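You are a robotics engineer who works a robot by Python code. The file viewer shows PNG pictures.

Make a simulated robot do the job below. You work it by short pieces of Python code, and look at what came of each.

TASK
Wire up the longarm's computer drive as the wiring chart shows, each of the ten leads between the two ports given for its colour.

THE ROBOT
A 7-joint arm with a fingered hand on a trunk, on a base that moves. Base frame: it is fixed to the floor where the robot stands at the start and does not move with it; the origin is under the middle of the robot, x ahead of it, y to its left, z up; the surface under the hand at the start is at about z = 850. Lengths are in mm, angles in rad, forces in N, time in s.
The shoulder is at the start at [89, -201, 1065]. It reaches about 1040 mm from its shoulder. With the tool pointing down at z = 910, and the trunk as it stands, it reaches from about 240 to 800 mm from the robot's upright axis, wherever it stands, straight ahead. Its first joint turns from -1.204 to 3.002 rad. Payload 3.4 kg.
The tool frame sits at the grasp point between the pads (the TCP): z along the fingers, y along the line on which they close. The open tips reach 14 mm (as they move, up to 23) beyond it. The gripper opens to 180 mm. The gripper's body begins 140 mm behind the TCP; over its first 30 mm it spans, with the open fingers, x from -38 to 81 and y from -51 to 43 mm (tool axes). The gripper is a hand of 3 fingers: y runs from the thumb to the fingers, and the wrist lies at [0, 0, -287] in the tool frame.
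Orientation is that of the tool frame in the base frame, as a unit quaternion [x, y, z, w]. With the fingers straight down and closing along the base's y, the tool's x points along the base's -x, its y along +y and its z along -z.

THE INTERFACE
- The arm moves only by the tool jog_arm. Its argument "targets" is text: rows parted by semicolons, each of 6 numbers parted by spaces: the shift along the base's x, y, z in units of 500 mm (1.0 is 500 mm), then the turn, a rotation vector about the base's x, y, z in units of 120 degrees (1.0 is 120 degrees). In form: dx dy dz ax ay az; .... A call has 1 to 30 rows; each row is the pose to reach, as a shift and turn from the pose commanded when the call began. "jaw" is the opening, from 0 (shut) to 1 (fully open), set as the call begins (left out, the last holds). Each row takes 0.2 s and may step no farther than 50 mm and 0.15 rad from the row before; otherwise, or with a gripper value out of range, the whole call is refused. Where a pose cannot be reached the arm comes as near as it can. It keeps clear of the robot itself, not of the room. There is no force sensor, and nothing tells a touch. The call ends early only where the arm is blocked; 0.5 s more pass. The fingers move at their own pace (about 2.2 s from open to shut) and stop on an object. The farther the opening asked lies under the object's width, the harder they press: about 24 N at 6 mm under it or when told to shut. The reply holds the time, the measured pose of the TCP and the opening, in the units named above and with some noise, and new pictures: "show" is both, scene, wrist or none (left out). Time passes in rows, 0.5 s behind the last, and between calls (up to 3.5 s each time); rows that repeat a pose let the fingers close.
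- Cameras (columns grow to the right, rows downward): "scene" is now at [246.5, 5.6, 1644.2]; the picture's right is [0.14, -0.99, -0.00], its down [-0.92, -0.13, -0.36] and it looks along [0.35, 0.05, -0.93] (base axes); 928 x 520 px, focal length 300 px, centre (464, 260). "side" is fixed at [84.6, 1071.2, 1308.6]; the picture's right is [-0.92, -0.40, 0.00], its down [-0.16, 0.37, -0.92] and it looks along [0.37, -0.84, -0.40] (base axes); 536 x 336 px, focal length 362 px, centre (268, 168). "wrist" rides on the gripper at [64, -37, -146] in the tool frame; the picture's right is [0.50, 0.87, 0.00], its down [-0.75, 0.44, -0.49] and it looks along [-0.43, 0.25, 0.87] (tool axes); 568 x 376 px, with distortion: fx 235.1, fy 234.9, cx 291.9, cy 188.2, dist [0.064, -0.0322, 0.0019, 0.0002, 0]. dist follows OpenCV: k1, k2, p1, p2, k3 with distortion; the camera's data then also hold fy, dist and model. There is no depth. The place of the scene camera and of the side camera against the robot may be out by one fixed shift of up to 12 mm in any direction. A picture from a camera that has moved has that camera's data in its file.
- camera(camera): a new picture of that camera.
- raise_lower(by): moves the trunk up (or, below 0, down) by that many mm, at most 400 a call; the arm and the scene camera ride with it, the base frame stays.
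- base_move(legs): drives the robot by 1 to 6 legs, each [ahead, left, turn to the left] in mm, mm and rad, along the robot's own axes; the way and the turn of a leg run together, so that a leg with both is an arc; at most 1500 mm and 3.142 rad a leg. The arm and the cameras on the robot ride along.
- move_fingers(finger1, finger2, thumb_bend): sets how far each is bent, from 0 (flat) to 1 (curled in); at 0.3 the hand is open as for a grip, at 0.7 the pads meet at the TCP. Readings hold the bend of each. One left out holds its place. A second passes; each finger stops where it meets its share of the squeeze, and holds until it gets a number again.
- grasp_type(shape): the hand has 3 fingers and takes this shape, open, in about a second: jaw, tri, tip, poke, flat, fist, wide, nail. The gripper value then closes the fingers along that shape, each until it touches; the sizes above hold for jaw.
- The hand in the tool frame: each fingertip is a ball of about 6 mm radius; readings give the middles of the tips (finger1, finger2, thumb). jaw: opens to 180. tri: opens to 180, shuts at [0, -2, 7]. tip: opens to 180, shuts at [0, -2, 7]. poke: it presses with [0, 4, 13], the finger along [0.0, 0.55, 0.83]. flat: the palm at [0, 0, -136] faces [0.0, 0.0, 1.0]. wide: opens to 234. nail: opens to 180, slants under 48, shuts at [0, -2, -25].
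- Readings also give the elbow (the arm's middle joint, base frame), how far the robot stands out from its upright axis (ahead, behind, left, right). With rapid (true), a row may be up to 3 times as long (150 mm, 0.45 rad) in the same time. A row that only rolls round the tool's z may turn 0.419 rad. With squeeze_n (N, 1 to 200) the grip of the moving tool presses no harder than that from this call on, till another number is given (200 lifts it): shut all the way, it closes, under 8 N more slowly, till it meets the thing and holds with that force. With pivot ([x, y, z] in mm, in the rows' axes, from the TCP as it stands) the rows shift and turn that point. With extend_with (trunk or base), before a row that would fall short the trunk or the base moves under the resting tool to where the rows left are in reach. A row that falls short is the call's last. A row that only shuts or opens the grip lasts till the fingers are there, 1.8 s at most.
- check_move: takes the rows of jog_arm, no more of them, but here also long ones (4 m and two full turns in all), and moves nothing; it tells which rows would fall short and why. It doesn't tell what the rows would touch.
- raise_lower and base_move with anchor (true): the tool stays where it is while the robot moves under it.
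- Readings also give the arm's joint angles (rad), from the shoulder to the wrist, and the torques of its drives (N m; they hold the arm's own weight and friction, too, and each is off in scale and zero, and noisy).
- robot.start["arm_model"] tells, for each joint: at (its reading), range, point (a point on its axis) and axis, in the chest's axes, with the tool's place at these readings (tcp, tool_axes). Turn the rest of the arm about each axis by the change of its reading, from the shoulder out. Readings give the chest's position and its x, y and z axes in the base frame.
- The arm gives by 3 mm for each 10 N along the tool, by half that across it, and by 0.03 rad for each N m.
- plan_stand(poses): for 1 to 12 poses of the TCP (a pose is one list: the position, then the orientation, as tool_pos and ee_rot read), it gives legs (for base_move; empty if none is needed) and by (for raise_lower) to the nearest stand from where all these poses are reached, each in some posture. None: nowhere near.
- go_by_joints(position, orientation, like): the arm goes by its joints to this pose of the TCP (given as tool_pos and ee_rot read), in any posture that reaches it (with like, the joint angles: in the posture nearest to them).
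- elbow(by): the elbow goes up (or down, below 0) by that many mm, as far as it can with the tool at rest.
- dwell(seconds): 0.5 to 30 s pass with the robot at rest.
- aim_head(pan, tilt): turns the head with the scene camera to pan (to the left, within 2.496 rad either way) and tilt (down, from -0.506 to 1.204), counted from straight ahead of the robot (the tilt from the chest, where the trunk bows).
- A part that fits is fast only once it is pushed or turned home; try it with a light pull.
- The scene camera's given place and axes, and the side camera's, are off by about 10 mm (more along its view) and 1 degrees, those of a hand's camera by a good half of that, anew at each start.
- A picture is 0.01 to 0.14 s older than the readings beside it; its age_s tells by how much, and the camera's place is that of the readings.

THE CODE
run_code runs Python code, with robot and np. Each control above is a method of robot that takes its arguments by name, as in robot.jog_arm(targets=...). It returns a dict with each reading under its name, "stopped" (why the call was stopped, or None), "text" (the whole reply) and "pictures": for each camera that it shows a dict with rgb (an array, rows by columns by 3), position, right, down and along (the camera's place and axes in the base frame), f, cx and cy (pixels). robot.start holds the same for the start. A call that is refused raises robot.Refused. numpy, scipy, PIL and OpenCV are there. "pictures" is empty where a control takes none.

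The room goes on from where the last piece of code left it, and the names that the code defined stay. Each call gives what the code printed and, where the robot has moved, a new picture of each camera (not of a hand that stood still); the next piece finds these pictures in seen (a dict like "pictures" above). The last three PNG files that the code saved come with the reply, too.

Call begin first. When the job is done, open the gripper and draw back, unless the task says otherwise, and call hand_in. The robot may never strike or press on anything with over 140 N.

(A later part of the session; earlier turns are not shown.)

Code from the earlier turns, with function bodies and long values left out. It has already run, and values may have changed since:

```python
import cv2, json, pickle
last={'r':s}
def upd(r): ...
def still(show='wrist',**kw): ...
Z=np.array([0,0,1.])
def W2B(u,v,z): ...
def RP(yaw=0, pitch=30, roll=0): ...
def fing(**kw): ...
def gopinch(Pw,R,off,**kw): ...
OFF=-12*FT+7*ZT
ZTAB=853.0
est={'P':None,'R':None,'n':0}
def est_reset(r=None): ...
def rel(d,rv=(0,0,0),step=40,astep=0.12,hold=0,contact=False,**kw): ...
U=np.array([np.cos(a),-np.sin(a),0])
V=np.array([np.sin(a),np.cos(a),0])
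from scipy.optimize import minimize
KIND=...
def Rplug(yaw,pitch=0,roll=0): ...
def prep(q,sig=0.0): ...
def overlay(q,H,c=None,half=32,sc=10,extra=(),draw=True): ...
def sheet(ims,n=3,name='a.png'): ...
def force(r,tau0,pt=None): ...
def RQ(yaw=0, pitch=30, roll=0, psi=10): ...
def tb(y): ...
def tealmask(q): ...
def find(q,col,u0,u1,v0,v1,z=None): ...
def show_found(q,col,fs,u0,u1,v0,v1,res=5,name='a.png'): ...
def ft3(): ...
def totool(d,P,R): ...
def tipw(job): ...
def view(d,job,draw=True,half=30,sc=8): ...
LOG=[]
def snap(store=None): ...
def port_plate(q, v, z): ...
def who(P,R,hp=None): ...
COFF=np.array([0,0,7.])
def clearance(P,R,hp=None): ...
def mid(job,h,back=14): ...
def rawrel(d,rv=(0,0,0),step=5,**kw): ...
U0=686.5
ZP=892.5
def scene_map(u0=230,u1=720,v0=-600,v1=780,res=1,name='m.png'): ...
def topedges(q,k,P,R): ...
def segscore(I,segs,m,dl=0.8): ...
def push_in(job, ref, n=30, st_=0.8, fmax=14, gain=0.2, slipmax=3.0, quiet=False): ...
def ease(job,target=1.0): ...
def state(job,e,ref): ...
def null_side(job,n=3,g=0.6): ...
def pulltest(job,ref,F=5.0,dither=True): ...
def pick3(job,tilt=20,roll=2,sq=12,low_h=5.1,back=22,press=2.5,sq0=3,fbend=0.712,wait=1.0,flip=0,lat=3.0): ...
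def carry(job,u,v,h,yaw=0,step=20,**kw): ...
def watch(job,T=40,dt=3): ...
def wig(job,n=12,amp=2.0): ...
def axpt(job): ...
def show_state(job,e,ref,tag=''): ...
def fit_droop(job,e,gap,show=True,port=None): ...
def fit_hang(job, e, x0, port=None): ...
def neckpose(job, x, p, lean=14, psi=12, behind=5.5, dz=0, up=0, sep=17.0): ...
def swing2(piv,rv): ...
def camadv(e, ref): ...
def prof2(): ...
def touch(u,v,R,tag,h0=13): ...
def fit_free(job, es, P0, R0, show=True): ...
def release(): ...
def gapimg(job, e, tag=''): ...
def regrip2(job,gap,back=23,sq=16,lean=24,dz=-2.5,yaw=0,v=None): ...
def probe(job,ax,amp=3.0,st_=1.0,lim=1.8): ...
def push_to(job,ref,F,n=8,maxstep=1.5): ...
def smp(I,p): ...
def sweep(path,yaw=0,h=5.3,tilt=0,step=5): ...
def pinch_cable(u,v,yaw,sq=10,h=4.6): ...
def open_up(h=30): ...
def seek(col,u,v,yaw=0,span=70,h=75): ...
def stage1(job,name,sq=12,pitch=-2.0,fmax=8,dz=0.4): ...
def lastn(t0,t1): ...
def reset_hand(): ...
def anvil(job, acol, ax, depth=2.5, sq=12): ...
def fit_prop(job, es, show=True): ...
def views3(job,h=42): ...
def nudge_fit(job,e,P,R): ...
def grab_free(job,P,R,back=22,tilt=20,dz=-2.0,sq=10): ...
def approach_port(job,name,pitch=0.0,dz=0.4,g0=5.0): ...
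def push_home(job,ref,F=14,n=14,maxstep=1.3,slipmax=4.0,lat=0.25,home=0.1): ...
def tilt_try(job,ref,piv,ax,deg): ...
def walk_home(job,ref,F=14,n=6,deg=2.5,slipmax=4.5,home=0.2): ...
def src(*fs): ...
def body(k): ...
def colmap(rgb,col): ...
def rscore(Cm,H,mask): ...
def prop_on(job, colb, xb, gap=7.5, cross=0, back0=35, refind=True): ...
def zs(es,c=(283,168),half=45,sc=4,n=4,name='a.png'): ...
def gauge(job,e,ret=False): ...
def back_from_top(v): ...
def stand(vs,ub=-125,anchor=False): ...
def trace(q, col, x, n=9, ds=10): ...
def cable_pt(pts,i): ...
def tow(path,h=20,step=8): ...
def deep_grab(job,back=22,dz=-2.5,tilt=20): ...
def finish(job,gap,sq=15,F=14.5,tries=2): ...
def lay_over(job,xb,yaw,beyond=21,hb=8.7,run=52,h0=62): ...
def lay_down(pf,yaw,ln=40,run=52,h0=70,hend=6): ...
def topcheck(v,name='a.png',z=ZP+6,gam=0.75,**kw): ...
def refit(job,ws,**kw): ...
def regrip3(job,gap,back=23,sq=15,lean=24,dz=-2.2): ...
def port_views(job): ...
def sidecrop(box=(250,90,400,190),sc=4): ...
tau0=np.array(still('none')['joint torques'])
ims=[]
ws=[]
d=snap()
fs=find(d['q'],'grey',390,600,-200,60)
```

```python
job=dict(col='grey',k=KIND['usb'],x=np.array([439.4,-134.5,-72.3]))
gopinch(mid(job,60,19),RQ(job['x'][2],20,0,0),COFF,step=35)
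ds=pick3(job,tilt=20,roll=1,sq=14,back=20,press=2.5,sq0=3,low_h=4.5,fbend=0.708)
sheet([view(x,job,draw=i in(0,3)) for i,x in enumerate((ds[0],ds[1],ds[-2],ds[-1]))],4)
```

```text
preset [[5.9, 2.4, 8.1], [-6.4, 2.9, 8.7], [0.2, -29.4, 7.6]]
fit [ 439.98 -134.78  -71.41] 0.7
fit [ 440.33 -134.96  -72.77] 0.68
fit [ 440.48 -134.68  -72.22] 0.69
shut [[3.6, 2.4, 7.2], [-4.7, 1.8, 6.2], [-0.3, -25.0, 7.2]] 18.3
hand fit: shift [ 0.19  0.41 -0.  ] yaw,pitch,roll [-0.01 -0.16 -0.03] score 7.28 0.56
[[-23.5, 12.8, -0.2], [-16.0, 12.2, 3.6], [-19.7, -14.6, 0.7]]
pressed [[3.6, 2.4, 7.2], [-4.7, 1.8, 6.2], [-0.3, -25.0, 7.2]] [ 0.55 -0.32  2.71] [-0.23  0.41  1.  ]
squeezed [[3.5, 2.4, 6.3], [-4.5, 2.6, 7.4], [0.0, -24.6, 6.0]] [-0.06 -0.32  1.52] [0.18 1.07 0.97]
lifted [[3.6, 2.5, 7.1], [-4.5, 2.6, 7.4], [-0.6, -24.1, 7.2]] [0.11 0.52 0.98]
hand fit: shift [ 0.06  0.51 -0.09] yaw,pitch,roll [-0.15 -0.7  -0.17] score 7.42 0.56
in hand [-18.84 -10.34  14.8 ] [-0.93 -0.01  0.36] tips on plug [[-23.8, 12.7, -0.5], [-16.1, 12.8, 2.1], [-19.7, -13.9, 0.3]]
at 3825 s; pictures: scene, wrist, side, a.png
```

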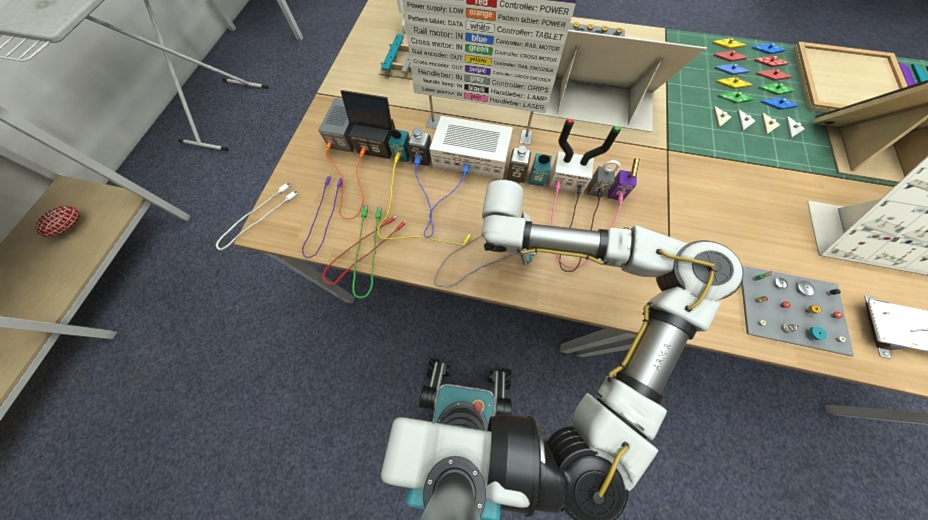

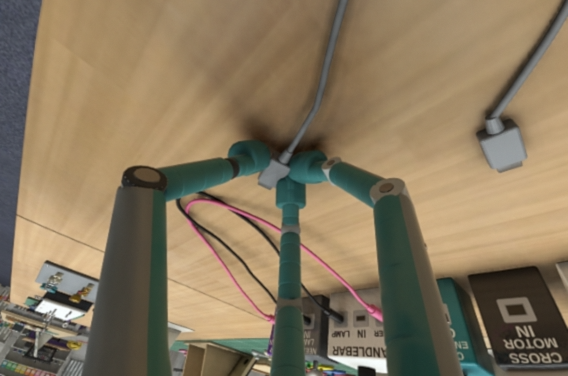

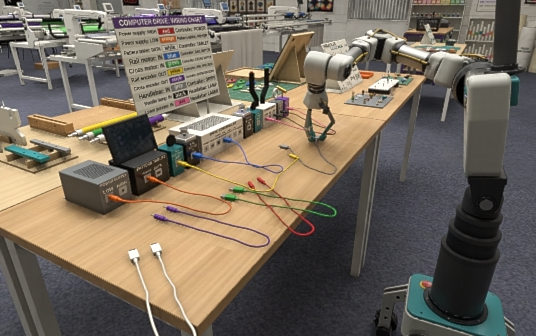

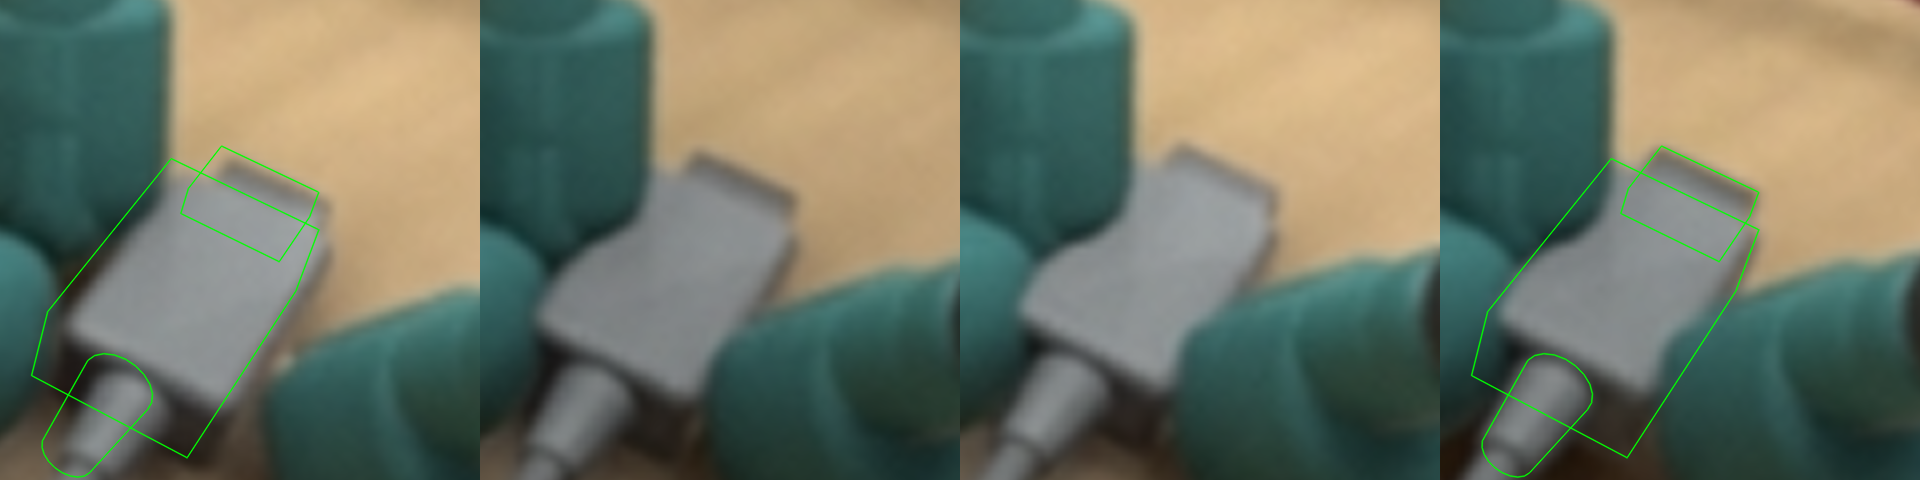

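```python
carry(job,480,-150,50,yaw=-55,step=10)
carry(job,570,-200,70,yaw=-20,step=12)
carry(job,635,-217,62,yaw=0,step=12)
ref=approach_port(job,'hbIN',pitch=-0.5,dz=0.2,g0=5.0)
print(job['port'],tipw(job),who(est['P']+U*13,est['R']))
sheet([view(ref,job),view(ref,job,draw=False)],2)
```

```text
at [ 479. -150.  903.] held 0.61 [-0.09  0.05  0.99]
at [ 570. -200.  923.] held 0.61 [-0.06  0.09  0.98]
at [ 635. -217.  915.] held 0.62 [-0.1   0.07  0.97]
at [ 646. -217.  892.] held 0.60 [-0.08  0.04  0.97]
18 hole [-216.97  892.41    0.97]
11 hole [-217.23  892.84    0.97]
hand fit: shift [-0.14 -0.07 -0.05] yaw,pitch,roll [0.1  0.1  0.18] score 6.99 0.42
in hand [-18.82 -10.46  14.75] [-0.94 -0.    0.35] tips on plug [[-23.1, 12.0, 0.1], [-16.0, 13.0, 2.0], [-19.7, -13.7, 0.4]]
(np.float64(-217.09789797147113), np.float64(892.6263262162606)) [ 681.67 -217.09  892.85] (29, 0.8, array([  -7., -192.,  935.]), 34.9)
at 3838 s; pictures: scene, wrist, side, a.png
```

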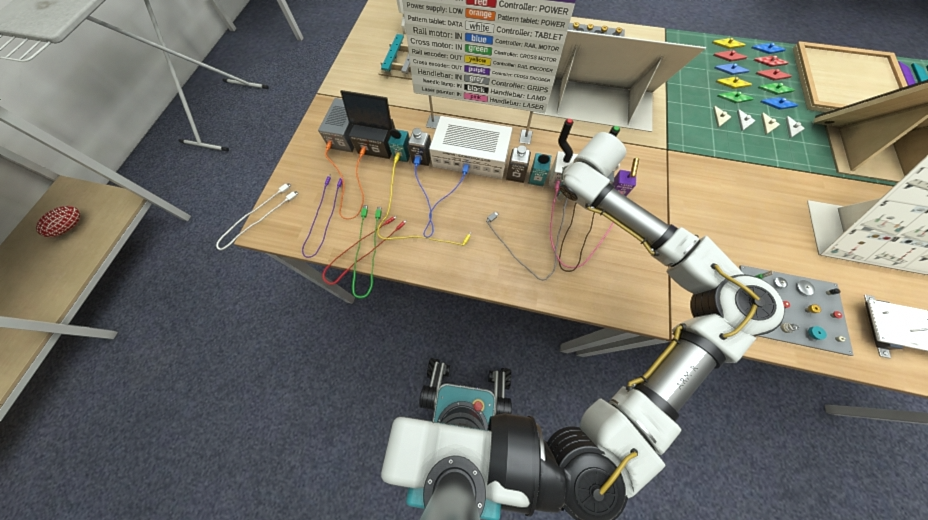

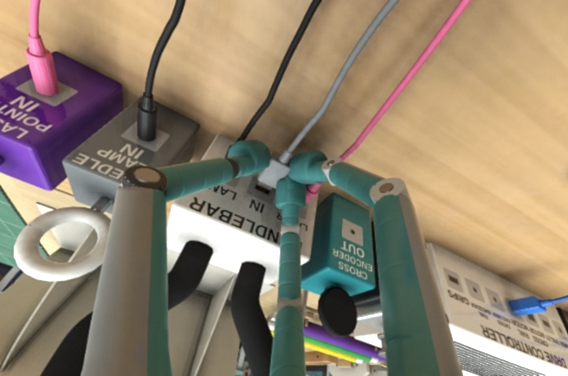

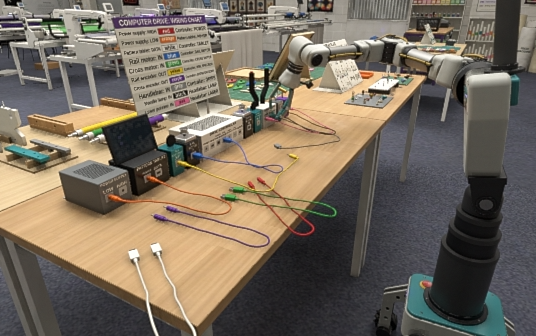

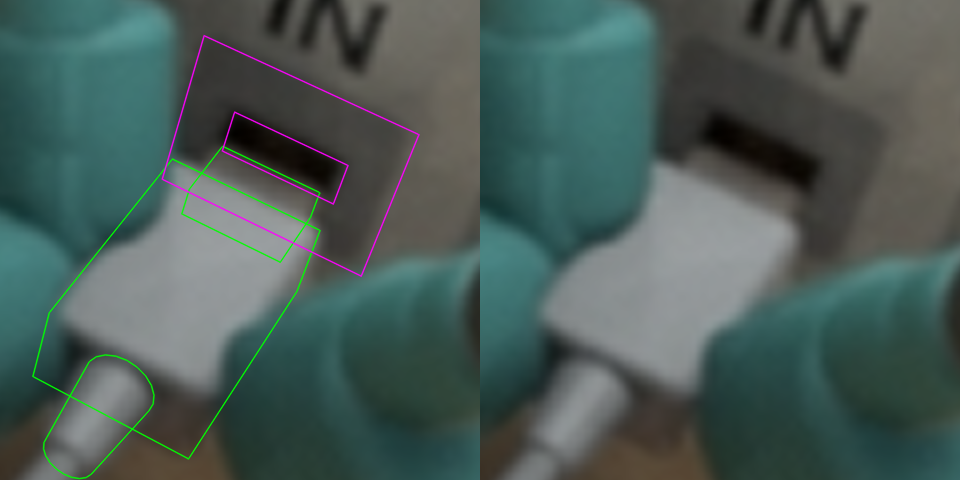

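```python
seq=push_in(job,ref,n=22,st_=0.9,fmax=8,gain=0.15,slipmax=2.0)
print('gauge',gauge(job,seq[-1]),ft3())
sheet([view(e,job,draw=False) for e in [seq[min(3,len(seq)-1)],seq[min(6,len(seq)-1)],seq[-1]]]+[cv2.resize(gauge(job,seq[-1],True)[1],(480,480))],4)
```

```text
cmd -3.9 depth -3.9 slip 0.0 (1.00) F [ 0.3 -0.1 -0.2] v,z [0.  0.2]
cmd -3.0 depth -2.8 slip 0.0 (1.00) F [ 0.7 -0.  -0.7] v,z [0.  0.2]
cmd -2.1 depth -2.4 slip 0.0 (1.00) F [-0.6  0.   0.6] v,z [0.  0.2]
cmd -1.2 depth -1.2 slip 0.1 (1.00) F [ 0.1 -0.  -0.2] v,z [0.  0.2]
cmd -0.3 depth -0.3 slip 0.1 (1.00) F [ 0.4 -0.1 -0.4] v,z [0.  0.2]
cmd 0.6 depth 0.2 slip 0.1 (0.99) F [-0.6  0.  -0.2] v,z [0.  0.2]
cmd 1.5 depth 0.8 slip 0.3 (0.98) F [-1.1 -0.1 -0.5] v,z [0.  0.2]
cmd 2.4 depth 1.4 slip 0.4 (0.98) F [-1.8 -0.2 -0.3] v,z [0.  0.2]
cmd 3.3 depth 1.7 slip 0.7 (0.97) F [-2.7 -0.1 -0.1] v,z [0.  0.2]
cmd 4.2 depth 2.1 slip 0.8 (0.96) F [-3.7  0.   0.3] v,z [0.  0.2]
cmd 5.1 depth 2.5 slip 0.9 (0.96) F [-4.8  0.2  0.3] v,z [0.  0.2]
cmd 6.0 depth 2.4 slip 1.4 (0.95) F [-6.6  0.2  0.5] v,z [0.  0.2]
cmd 6.9 depth 3.0 slip 1.5 (0.94) F [-6.9  0.6 -0.1] v,z [0.  0.2]
cmd 7.8 depth 2.8 slip 1.8 (0.94) F [-9.4  0.5  0.5] v,z [0.  0.2]
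end: force peak 9.4 depth 2.8
gauge 5.2 [[5.3, 1.9, 6.5], [-3.9, 1.8, 7.0], [0.7, -22.7, 6.0]]
at 3850 s; pictures: scene, wrist, side, a.png
```

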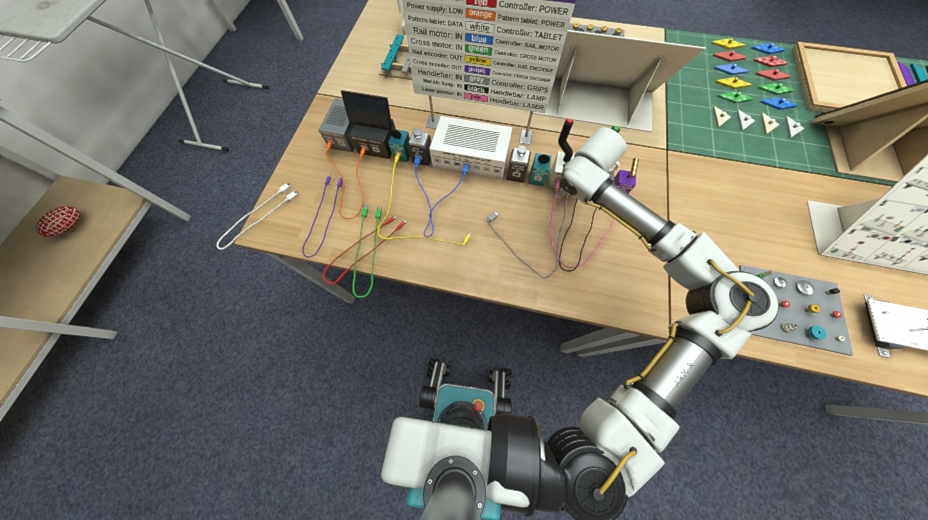

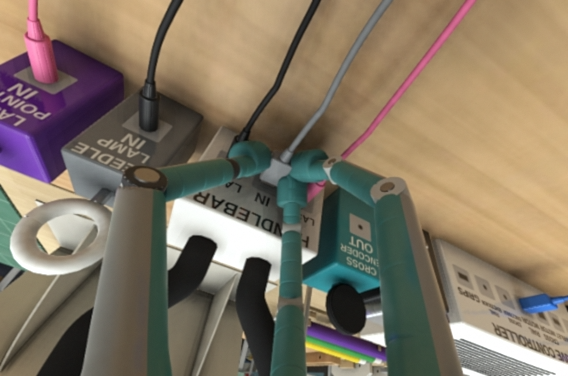

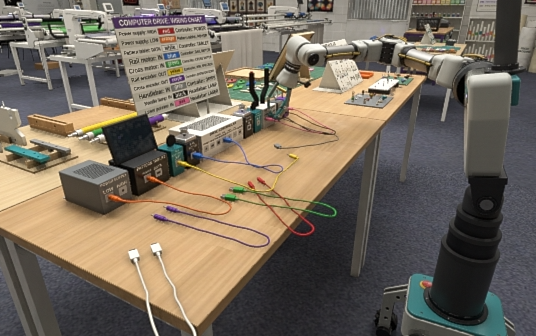

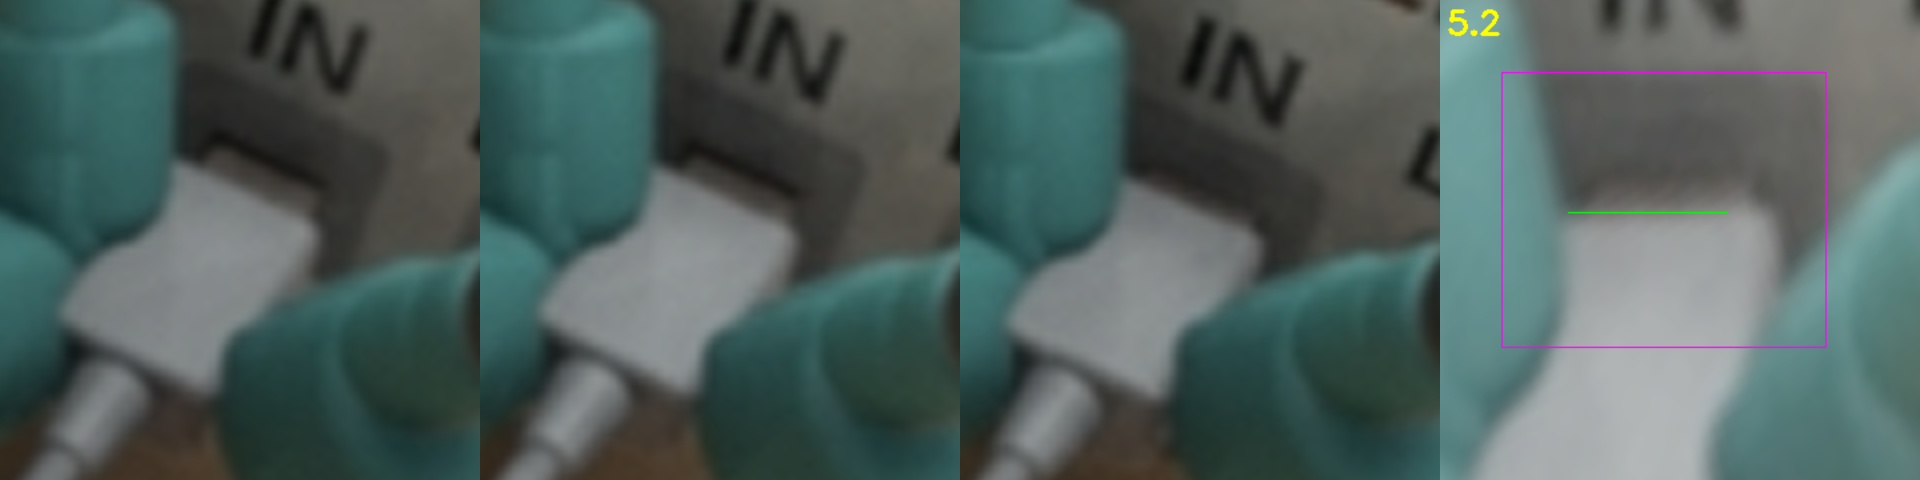

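```python
print(ease(job,1.5));still('none',jaw=0,squeeze_n=17);upd(robot.dwell(seconds=0.5));print(ft3(),null_side(job));e=snap();show_state(job,e,ref);print(gauge(job,e))
seq,why=walk_home(job,ref,F=13,n=5)
f=force(last['r'],job['tau0']);print(who(est['P']+U*0.3*f[0],est['R']))
sheet([gauge(job,x,True)[1] for x in [e,seq[0],seq[len(seq)//2],seq[-1]]],4)
```

```text
[ 0.1   0.56 -0.3 ]
[[4.0, 1.2, 6.9], [-3.9, 1.8, 7.0], [-0.3, -24.0, 5.6]] [-0.3  0.1  0. ]
 F [ 0.1  0.  -0.1] slip 0.7 depth 2.7 [[4.0, 1.2, 6.9], [-3.9, 1.8, 7.0], [-0.3, -24.0, 5.6]]
6.9
push F [-14.   -0.7   1.5] slip 2.6 depth 4.7 gauge 4.3 force | rock F [-13.5  -0.5   1.1] slip 2.9 depth 4.6 gauge 3.5 [0.1, -23.9, 6.3]
push F [-13.2  -1.2   1.5] slip 2.9 depth 4.7 gauge 3.8 force | rock F [-12.9  -1.7   1.4] slip 3.0 depth 4.7 gauge 3.7 [0.1, -23.9, 6.3]
push F [-12.3  -1.9   1.1] slip 3.0 depth 4.8 gauge 3.8 force | rock F [-9.9 -1.4  1.2] slip 3.0 depth 5.7 gauge 3.5 [0.1, -23.9, 6.3]
push F [-14.6  -1.5   1.6] slip 3.5 depth 4.9 gauge 3.1 force | rock F [-12.9  -1.7   1.1] slip 3.7 depth 5.3 gauge 4.0 [0.1, -23.9, 6.3]
push F [-13.3  -1.6   1.3] slip 3.7 depth 5.2 gauge 4.0 force | rock F [-12.3  -2.    1.2] slip 3.8 depth 5.3 gauge 3.3 [0.1, -23.9, 6.3]
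end: steps
(30, 2.0, array([  -8., -191.,  938.]), 31.0)
at 3873 s; pictures: scene, wrist, side, a.png
```

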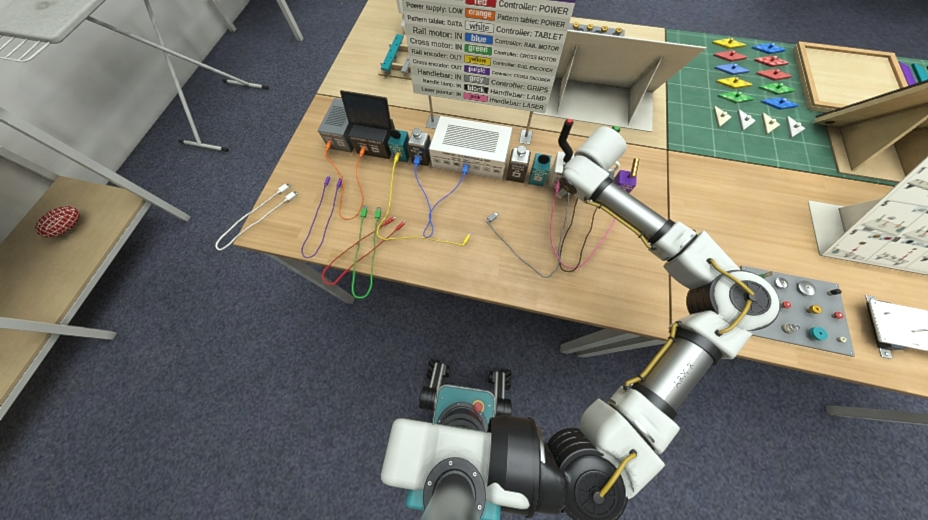

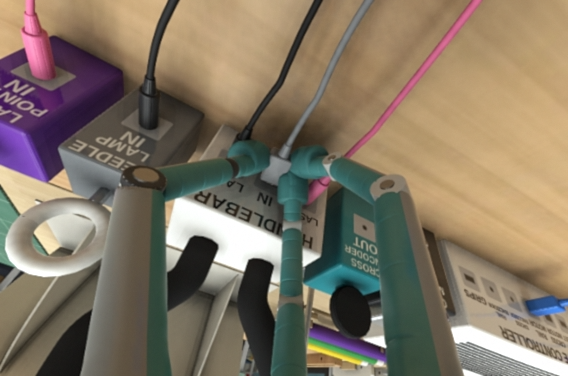

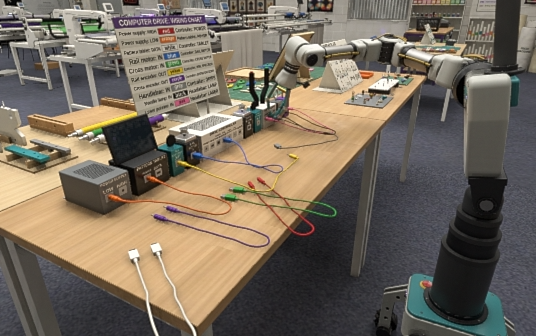

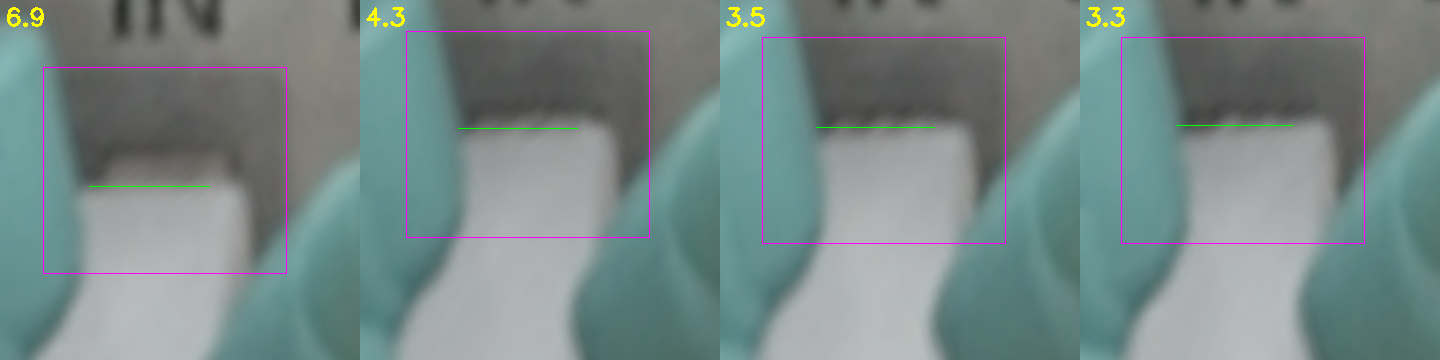

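```python
piv=W2B(U0,job['port'][0],ZP);ims=[]
for ax,dg in((U,2.5),(U,2.5),(Z,-2),(Z,-2),(Z,2),(V,2),(V,-4),(V,2)):
    f,g_=tilt_try(job,ref,piv,ax,dg);ims.append(gauge(job,LOG[-1],True)[1])
    if -f[0]<7.5: break
sheet(ims,4)
```

```text
roll +2.5 F [-12.9  -1.6   1. ] slip 3.9 gauge 3.0 [0.1, -23.9, 6.3]
roll +2.5 F [-11.7  -2.3   0.4] slip 4.0 gauge 3.4 [0.1, -23.9, 6.3]
yaw -2.0 F [-12.2  -2.    0.3] slip 3.9 gauge 3.4 [0.1, -23.9, 6.3]
yaw -2.0 F [-11.3  -2.5   0.4] slip 3.7 gauge 3.2 [0.1, -23.9, 6.3]
yaw +2.0 F [-12.   -1.9  -0.1] slip 4.0 gauge 3.5 [0.1, -23.9, 6.3]
pitch +2.0 F [-12.9  -1.2  -0.2] slip 4.0 gauge 3.2 [0.1, -23.9, 6.3]
pitch -4.0 F [-11.2  -1.4   1.5] slip 4.2 gauge 3.4 [0.1, -23.9, 6.3]
pitch +2.0 F [-11.   -1.8   0.8] slip 4.1 gauge 3.1 [-0.4, -26.0, 5.9]
at 3884 s; pictures: scene, wrist, side, a.png
```

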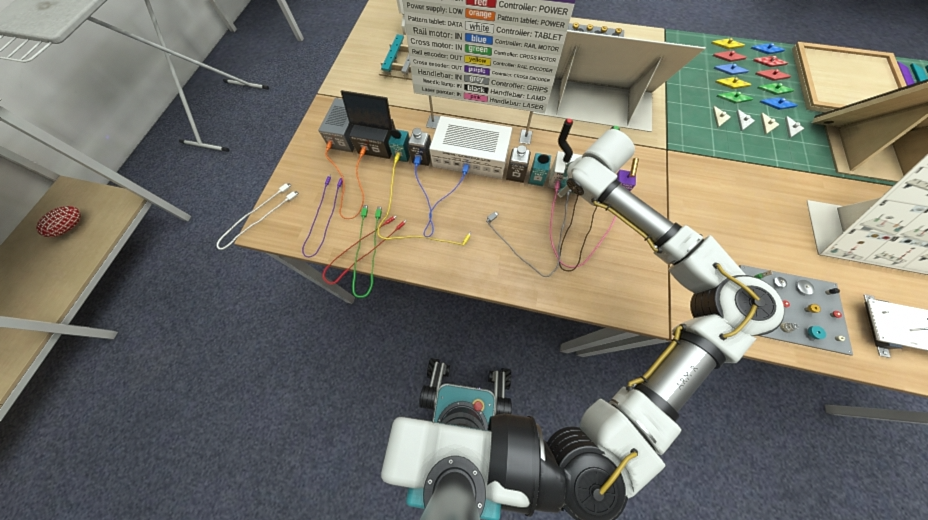

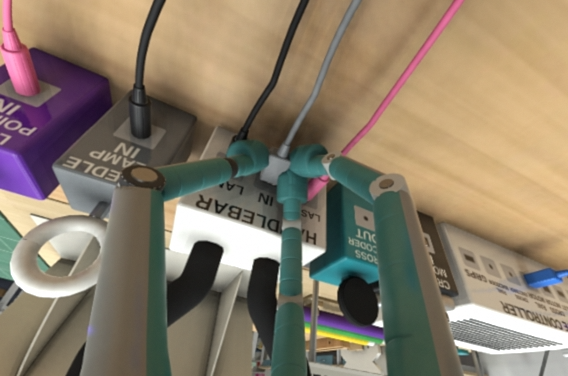

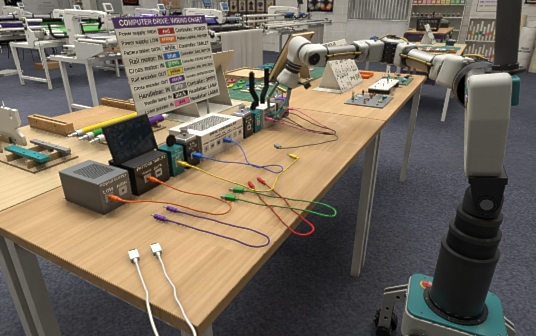

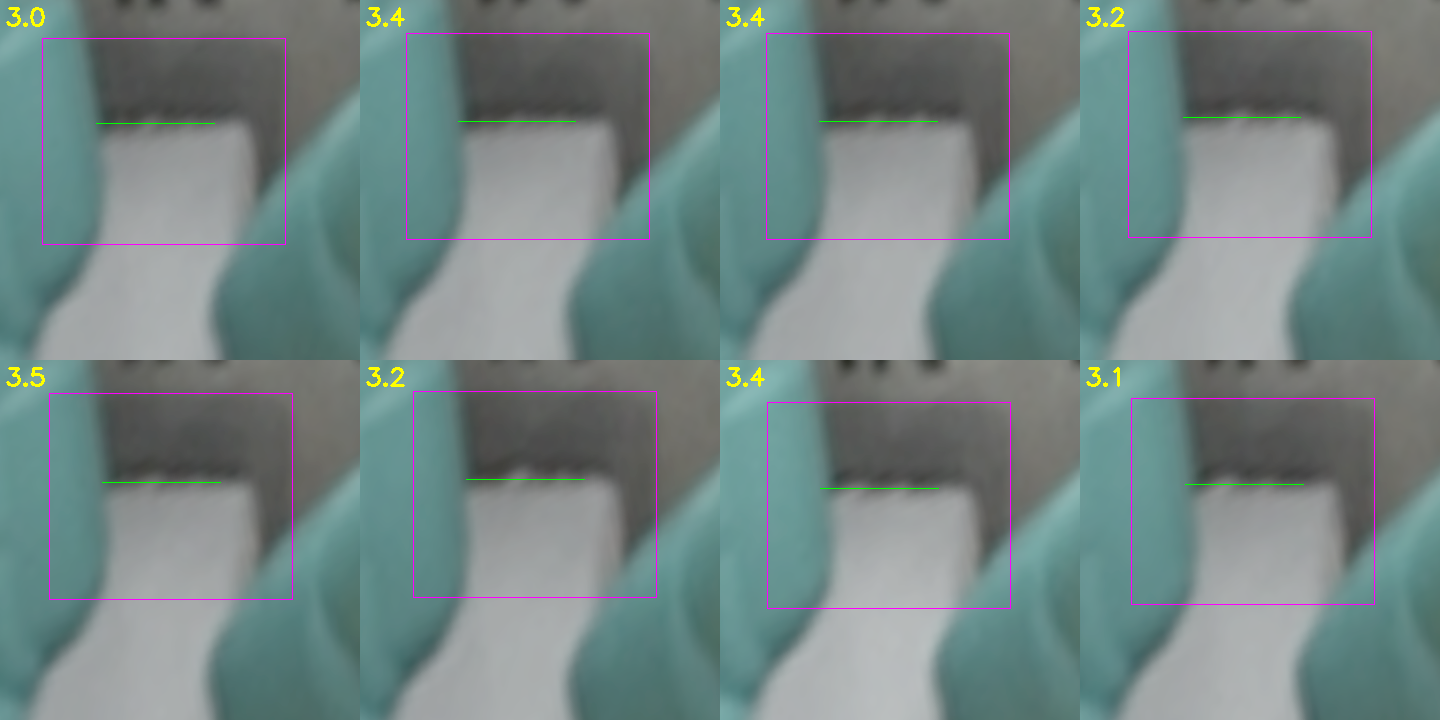

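```python
def let_go2(job):
    ease(job,0.3);null_side(job,n=2);still('none',squeeze_n=200)
    fing(finger1=0.697,finger2=0.697,thumb_bend=tb(ft3()[2][1]-4.0))
    rel(-U*8+Z*24,step=8,contact=True);fing(finger1=0.665,finger2=0.665,thumb_bend=0.6);rel(-U*15+Z*8,contact=True);est_reset(still('none'))
let_go2(job)
es=port_views(job)
R0=Rplug(0,0);P,R,pit,yw=fit_free(job,es,W2B(U0,*job['port'])+R0.apply([-3.4,0,0]),R0)
im=topcheck(job['port'][0],z=ZP+4.3,name='b.png')
```

```text
front [-3.6 -1.2  0. ] pitch 0.8 yaw 5.8 score 4.31 [array([-1.5, -0. ]), array([ 1.8, -0.1]), array([ 1.4, -0.6])]
at 3910 s; pictures: scene, wrist, side, a.png, b.png
```

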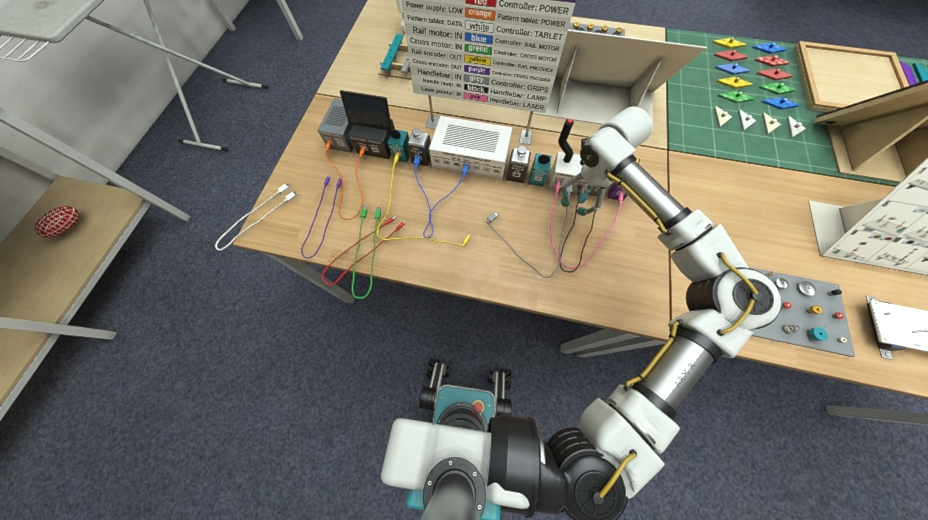

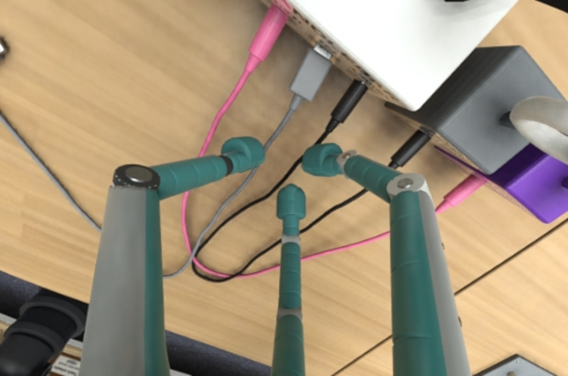

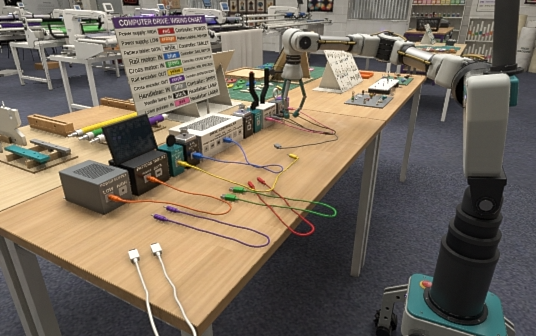

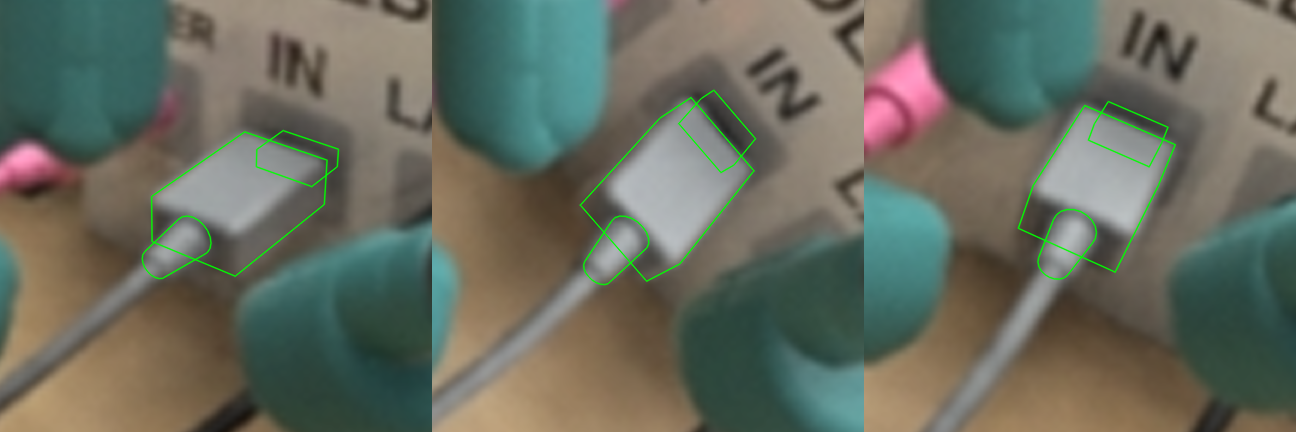

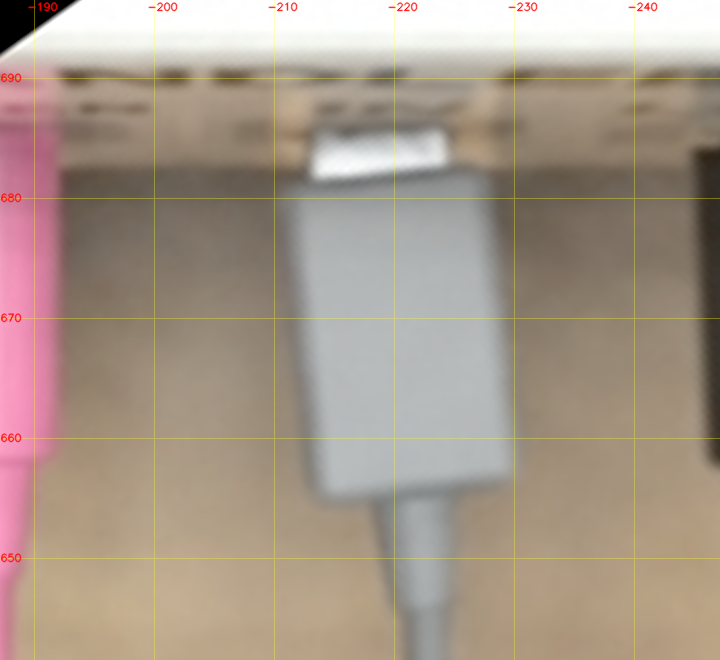

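```python
def regrip3(job,gap,back=23,sq=15,lean=24,dz=-2.2,yaw=0,dv=0):
    k=job['k'];pv,pz=job['port'];z=ZP-0.3;R=RQ(yaw,lean,0,0);w=k['w'];dv=dv-np.sin(np.radians(yaw))*(gap+back+2)
    o=np.array([0,2.4-5.2-w/2-0.6,7.]);ub=U0-gap-back
    if (R*est['R'].inv()).magnitude()>1.9: gopinch(W2B(U0-82,pv-20,930),RQ(0,3,0,175),COFF);gopinch(W2B(U0-82,pv-10,930),RQ(0,5,0,90),COFF)
    gopinch(W2B(ub-30,pv+dv,z+34),R,o)
    still('none',squeeze_n=200);yt=2.3-(w+10.4)-3.0
    fing(finger1=0.68,finger2=0.68,thumb_bend=tb(yt-5));fing(finger1=0.705,finger2=0.705,thumb_bend=tb(yt))
    gopinch(W2B(ub-8,pv+dv,z+15),R,o);e1=snap();p1=port_plate(e1['q'],pv,z)
    gopinch(W2B(ub-1,np.clip(p1[0],pv-1,pv+1)+dv,z+dz),R,o,step=5,contact=True);e2=snap();p2=port_plate(e2['q'],pv,z);print('plate',np.round(p1-[pv,z],1),np.round(p2-[pv,z],1))
    job['tau0']=np.array(e2['r']['joint torques']);job['Pin'],job['Rin']=totool(e2,W2B(U0-gap,p2[0]-np.sin(np.radians(yaw))*(gap+2),p2[1]),Rplug(yaw));job['x']=np.array([U0-gap-k['L']/2,pv,0])
    for q_ in sorted({4,min(sq,10),sq}):
        still('none',jaw=0,squeeze_n=q_);upd(robot.dwell(seconds=0.5));print(q_,'N',ft3(),np.round(force(last['r'],job['tau0']),1))
    ref=snap();job['ty']=ft3()[2][1];return [e1,e2,ref]
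def sock_yaw(job,e,gap,ret=False):
    # yaw and gap of a flat plug in its port, from the edges of its upper face
    k=job['k'];q=e['q'];I=prep(q);m=tealmask(q);F=max(0,-force(e['r'],job['tau0'])[0])
    def f(x):
        R=Rplug(x[2]*2);P=W2B(U0-gap+x[0],job['port'][0]+x[1],ZP-0.2);S=topedges(q,k,P,R)[:4];return -segscore(I,S,m)+0.003*(x[0]**2+x[1]**2)
    c=[np.array([a+0.2*F,b,g]) for a in(-2,-1,0,1,2) for b in(-3,-2,-1,0,1,2) for g in(-2,-1,0,1,2)];x=min(c,key=f)
    x=minimize(f,x,method='Nelder-Mead',options=dict(initial_simplex=x+np.vstack([np.zeros(3),np.eye(3)*.5]),xatol=.03,fatol=1e-4)).x
    if not ret: return x[2]*2
    S=topedges(q,k,W2B(U0-gap+x[0],job['port'][0]+x[1],ZP-0.2),Rplug(x[2]*2))[:4]
    im=overlay(q,[np.array(s_) for s_ in S],c=(276,170),half=26,sc=8);cv2.putText(im,'%.1f'%(x[2]*2),(5,25),0,.8,(255,255,0),2);return x[2]*2,im
g=regrip3(job,3.7,back=20.5,sq=18,lean=24,dz=-0.4,yaw=5);ref=g[2];ims=[sock_yaw(job,x,3.7,True)[1] for x in g[1:]]
piv=W2B(U0+2,job['port'][0],ZP)
for i in range(3):
    swing2(piv,-Z*np.radians(2.0));e=snap();y,im=sock_yaw(job,e,3.7,True);ims.append(im);show_state(job,e,ref,'yaw %.1f gauge %.1f'%(y,gauge(job,e)))
sheet(ims,5)
```

```text
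plate [-0.8  0.8] [1.  1.4]
4 N [[4.7, 1.9, 6.6], [-5.0, 1.8, 7.4], [-0.3, -25.6, 7.0]] [ 0.3 -0.2 -0.8]
10 N [[3.3, 2.2, 6.5], [-4.6, 1.6, 7.5], [0.4, -24.7, 5.7]] [ 0.3 -0.3 -0.9]
18 N [[2.6, 2.5, 7.4], [-4.6, 1.6, 7.5], [-0.6, -23.6, 5.5]] [ 0.6 -0.5 -0.8]
yaw 3.5 gauge 3.1 F [-0.  -1.  -1.1] slip 0.1 depth 4.7 [[2.6, 2.5, 7.4], [-4.6, 1.6, 7.5], [-0.6, -23.6, 5.5]]
yaw 1.6 gauge 3.2 F [ 1.1 -0.4 -1.4] slip 0.1 depth 5.1 [[2.6, 2.5, 7.4], [-4.6, 1.6, 7.5], [-0.6, -23.6, 5.5]]
yaw 0.2 gauge 3.0 F [ 0.6 -0.7 -1.3] slip 0.2 depth 4.9 [[2.6, 2.5, 7.4], [-4.6, 1.6, 7.5], [-0.6, -23.6, 5.5]]
at 3929 s; pictures: scene, wrist, side
```

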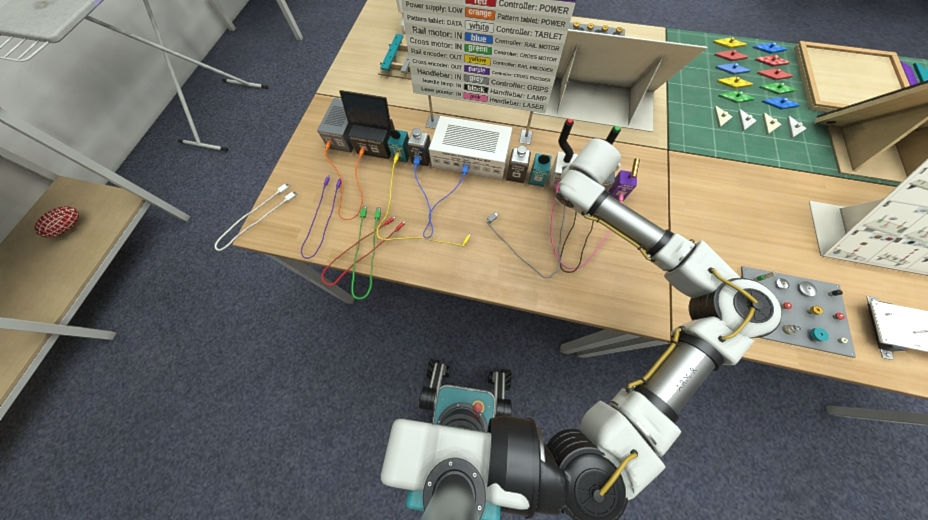

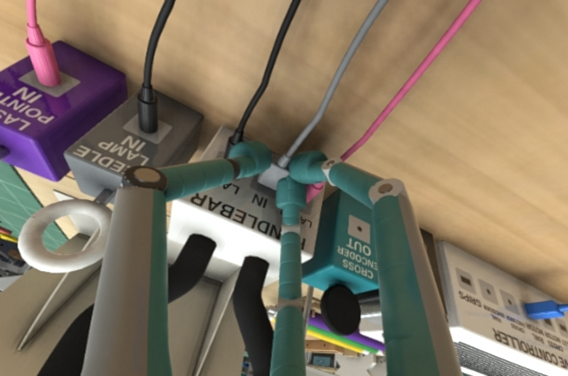

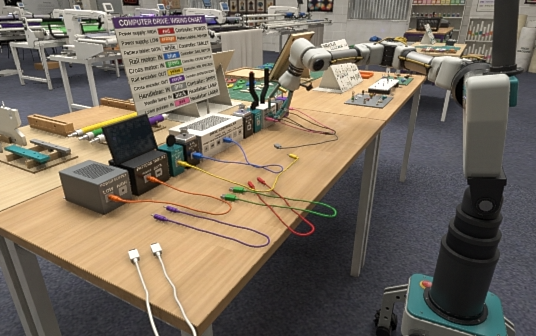

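```python
def steer_home(job,ref,gap,F=17,n=16,slipmax=4.5,y0=0.0,home=0.2):
    seq=[];why='steps';e=snap();y=sock_yaw(job,e,gap);g=gap
    for i in range(n):
        f=force(last['r'],job['tau0'])
        if -f[0]>F-0.7 and abs(y-y0)<1.2: why='force';break
        s_=np.clip(0.45*(F+f[0]),0,1.2) if abs(y-y0)<2 else 0
        if clearance(est['P']+U*(s_+0.3*f[0]),est['R'])[0]<0.3: why='clearance';break
        dv=np.clip(0.3*(y-y0),-.8,.8) if abs(f[1])<4.5 or f[1]*(y-y0)>0 else 0;dz=np.clip(0.25*np.sign(f[2])*max(abs(f[2])-0.5-0.05*abs(f[0]),0),-.4,.4)
        rawrel(U*s_+V*dv+Z*(dz-0.05*s_));e=snap();seq.append(e);f,sl,dp=state(job,e,ref);g=gauge(job,e);y=sock_yaw(job,e,np.clip(g,0,gap))
        print(' F',np.round(f,1),'slip %.1f depth %.1f gauge %.1f yaw %.1f'%(sl,dp,g,y),ft3()[2])
        if ft3()[2][1]>job['ty']+3.5: why='lost';break
        if sl>slipmax: why='slip';break
        if g<=home and -f[0]>12: why='home';break
    print('end:',why);return seq,why,g
seq,why,g_=steer_home(job,ref,3.5,F=17)
sheet([sock_yaw(job,x,g_,True)[1] for x in (seq[0],seq[-1])]+[cv2.resize(gauge(job,seq[-1],True)[1],(416,416))],3)
```

```text
F [-2.2 -0.3 -0.1] slip 0.3 depth 5.0 gauge 2.9 yaw 0.4 [-0.6, -23.6, 5.5]
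 F [-4.9 -0.6 -0.1] slip 0.5 depth 5.1 gauge 2.9 yaw 0.6 [-0.6, -23.6, 5.5]
 F [-8.3 -0.6  0.4] slip 0.7 depth 4.9 gauge 3.2 yaw 0.8 [-0.6, -23.6, 5.5]
 F [-11.4  -1.1   0.5] slip 1.0 depth 4.8 gauge 3.3 yaw 0.0 [-0.6, -23.6, 5.5]
 F [-12.5  -1.    0.9] slip 1.3 depth 5.4 gauge 2.7 yaw 0.7 [-0.6, -23.6, 5.5]
 F [-13.3  -1.5   0.8] slip 1.4 depth 6.2 gauge 2.2 yaw 0.6 [-0.6, -23.6, 5.5]
 F [-10.7  -1.5  -0.3] slip 1.3 depth 8.3 gauge 0.8 yaw 0.3 [-0.6, -23.6, 5.5]
 F [-14.5  -1.7   1.5] slip 1.6 depth 8.0 gauge -0.2 yaw 1.0 [-0.6, -23.6, 5.5]
end: home
at 3935 s; pictures: scene, wrist, side, a.png
```

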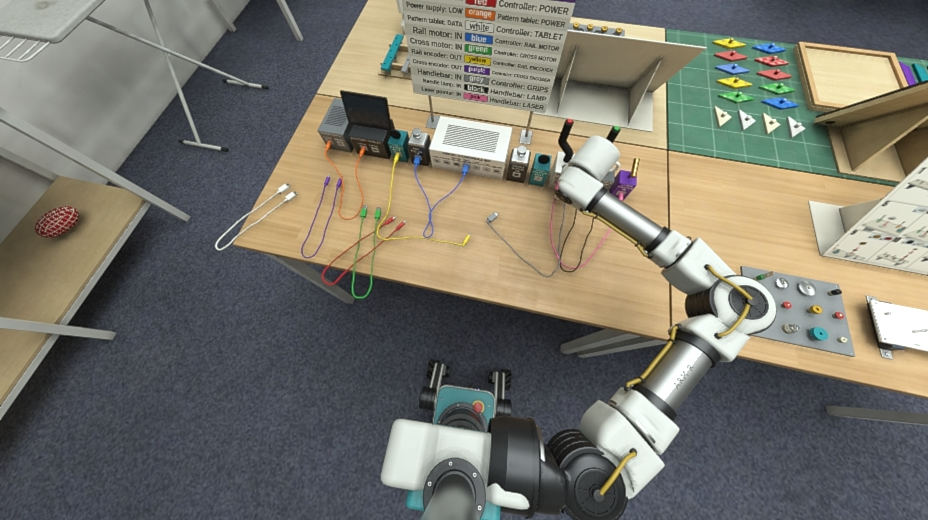

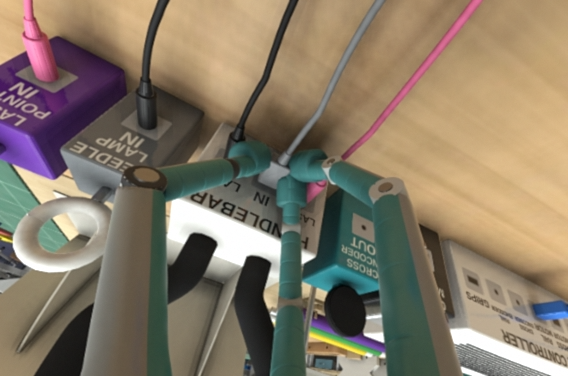

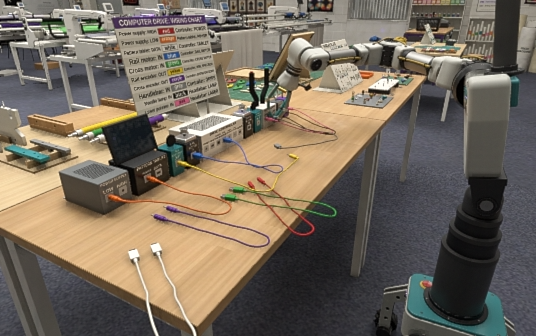

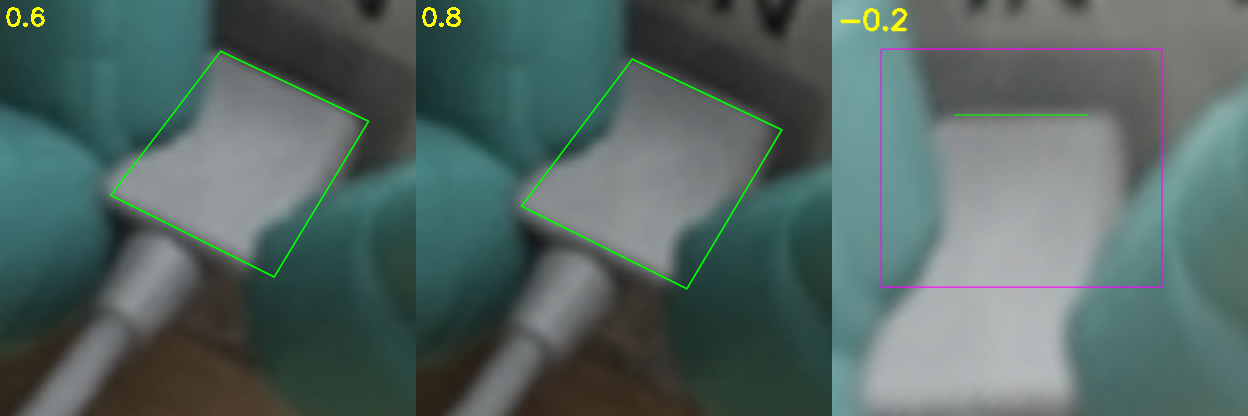

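```python
def wrap_up(job,ref,gap=0,F=17,pull=5):
    seq,why,g_=steer_home(job,ref,gap,F=F,n=4,home=-5,slipmax=5.5)
    ease(job,0);null_side(job);e=pulltest(job,ref,pull,dither=False);print('gauge after the pull %.1f'%gauge(job,e))
    let_go2(job)
wrap_up(job,ref)
im=topcheck(job['port'][0],z=ZP+3,w=48,res=10)
```

```text
F [-14.8  -1.8   1.2] slip 1.8 depth 8.8 gauge -0.3 yaw 1.3 [-0.6, -23.6, 5.5]
 F [-16.7  -2.7   1.7] slip 2.5 depth 8.6 gauge -0.2 yaw 1.1 [0.2, -23.6, 5.8]
end: force
pull (N, moved mm): [(3.5, -0.5), (5.8, -0.0)]
gauge after the pull 0.1
at 3956 s; pictures: scene, wrist, side, a.png
```

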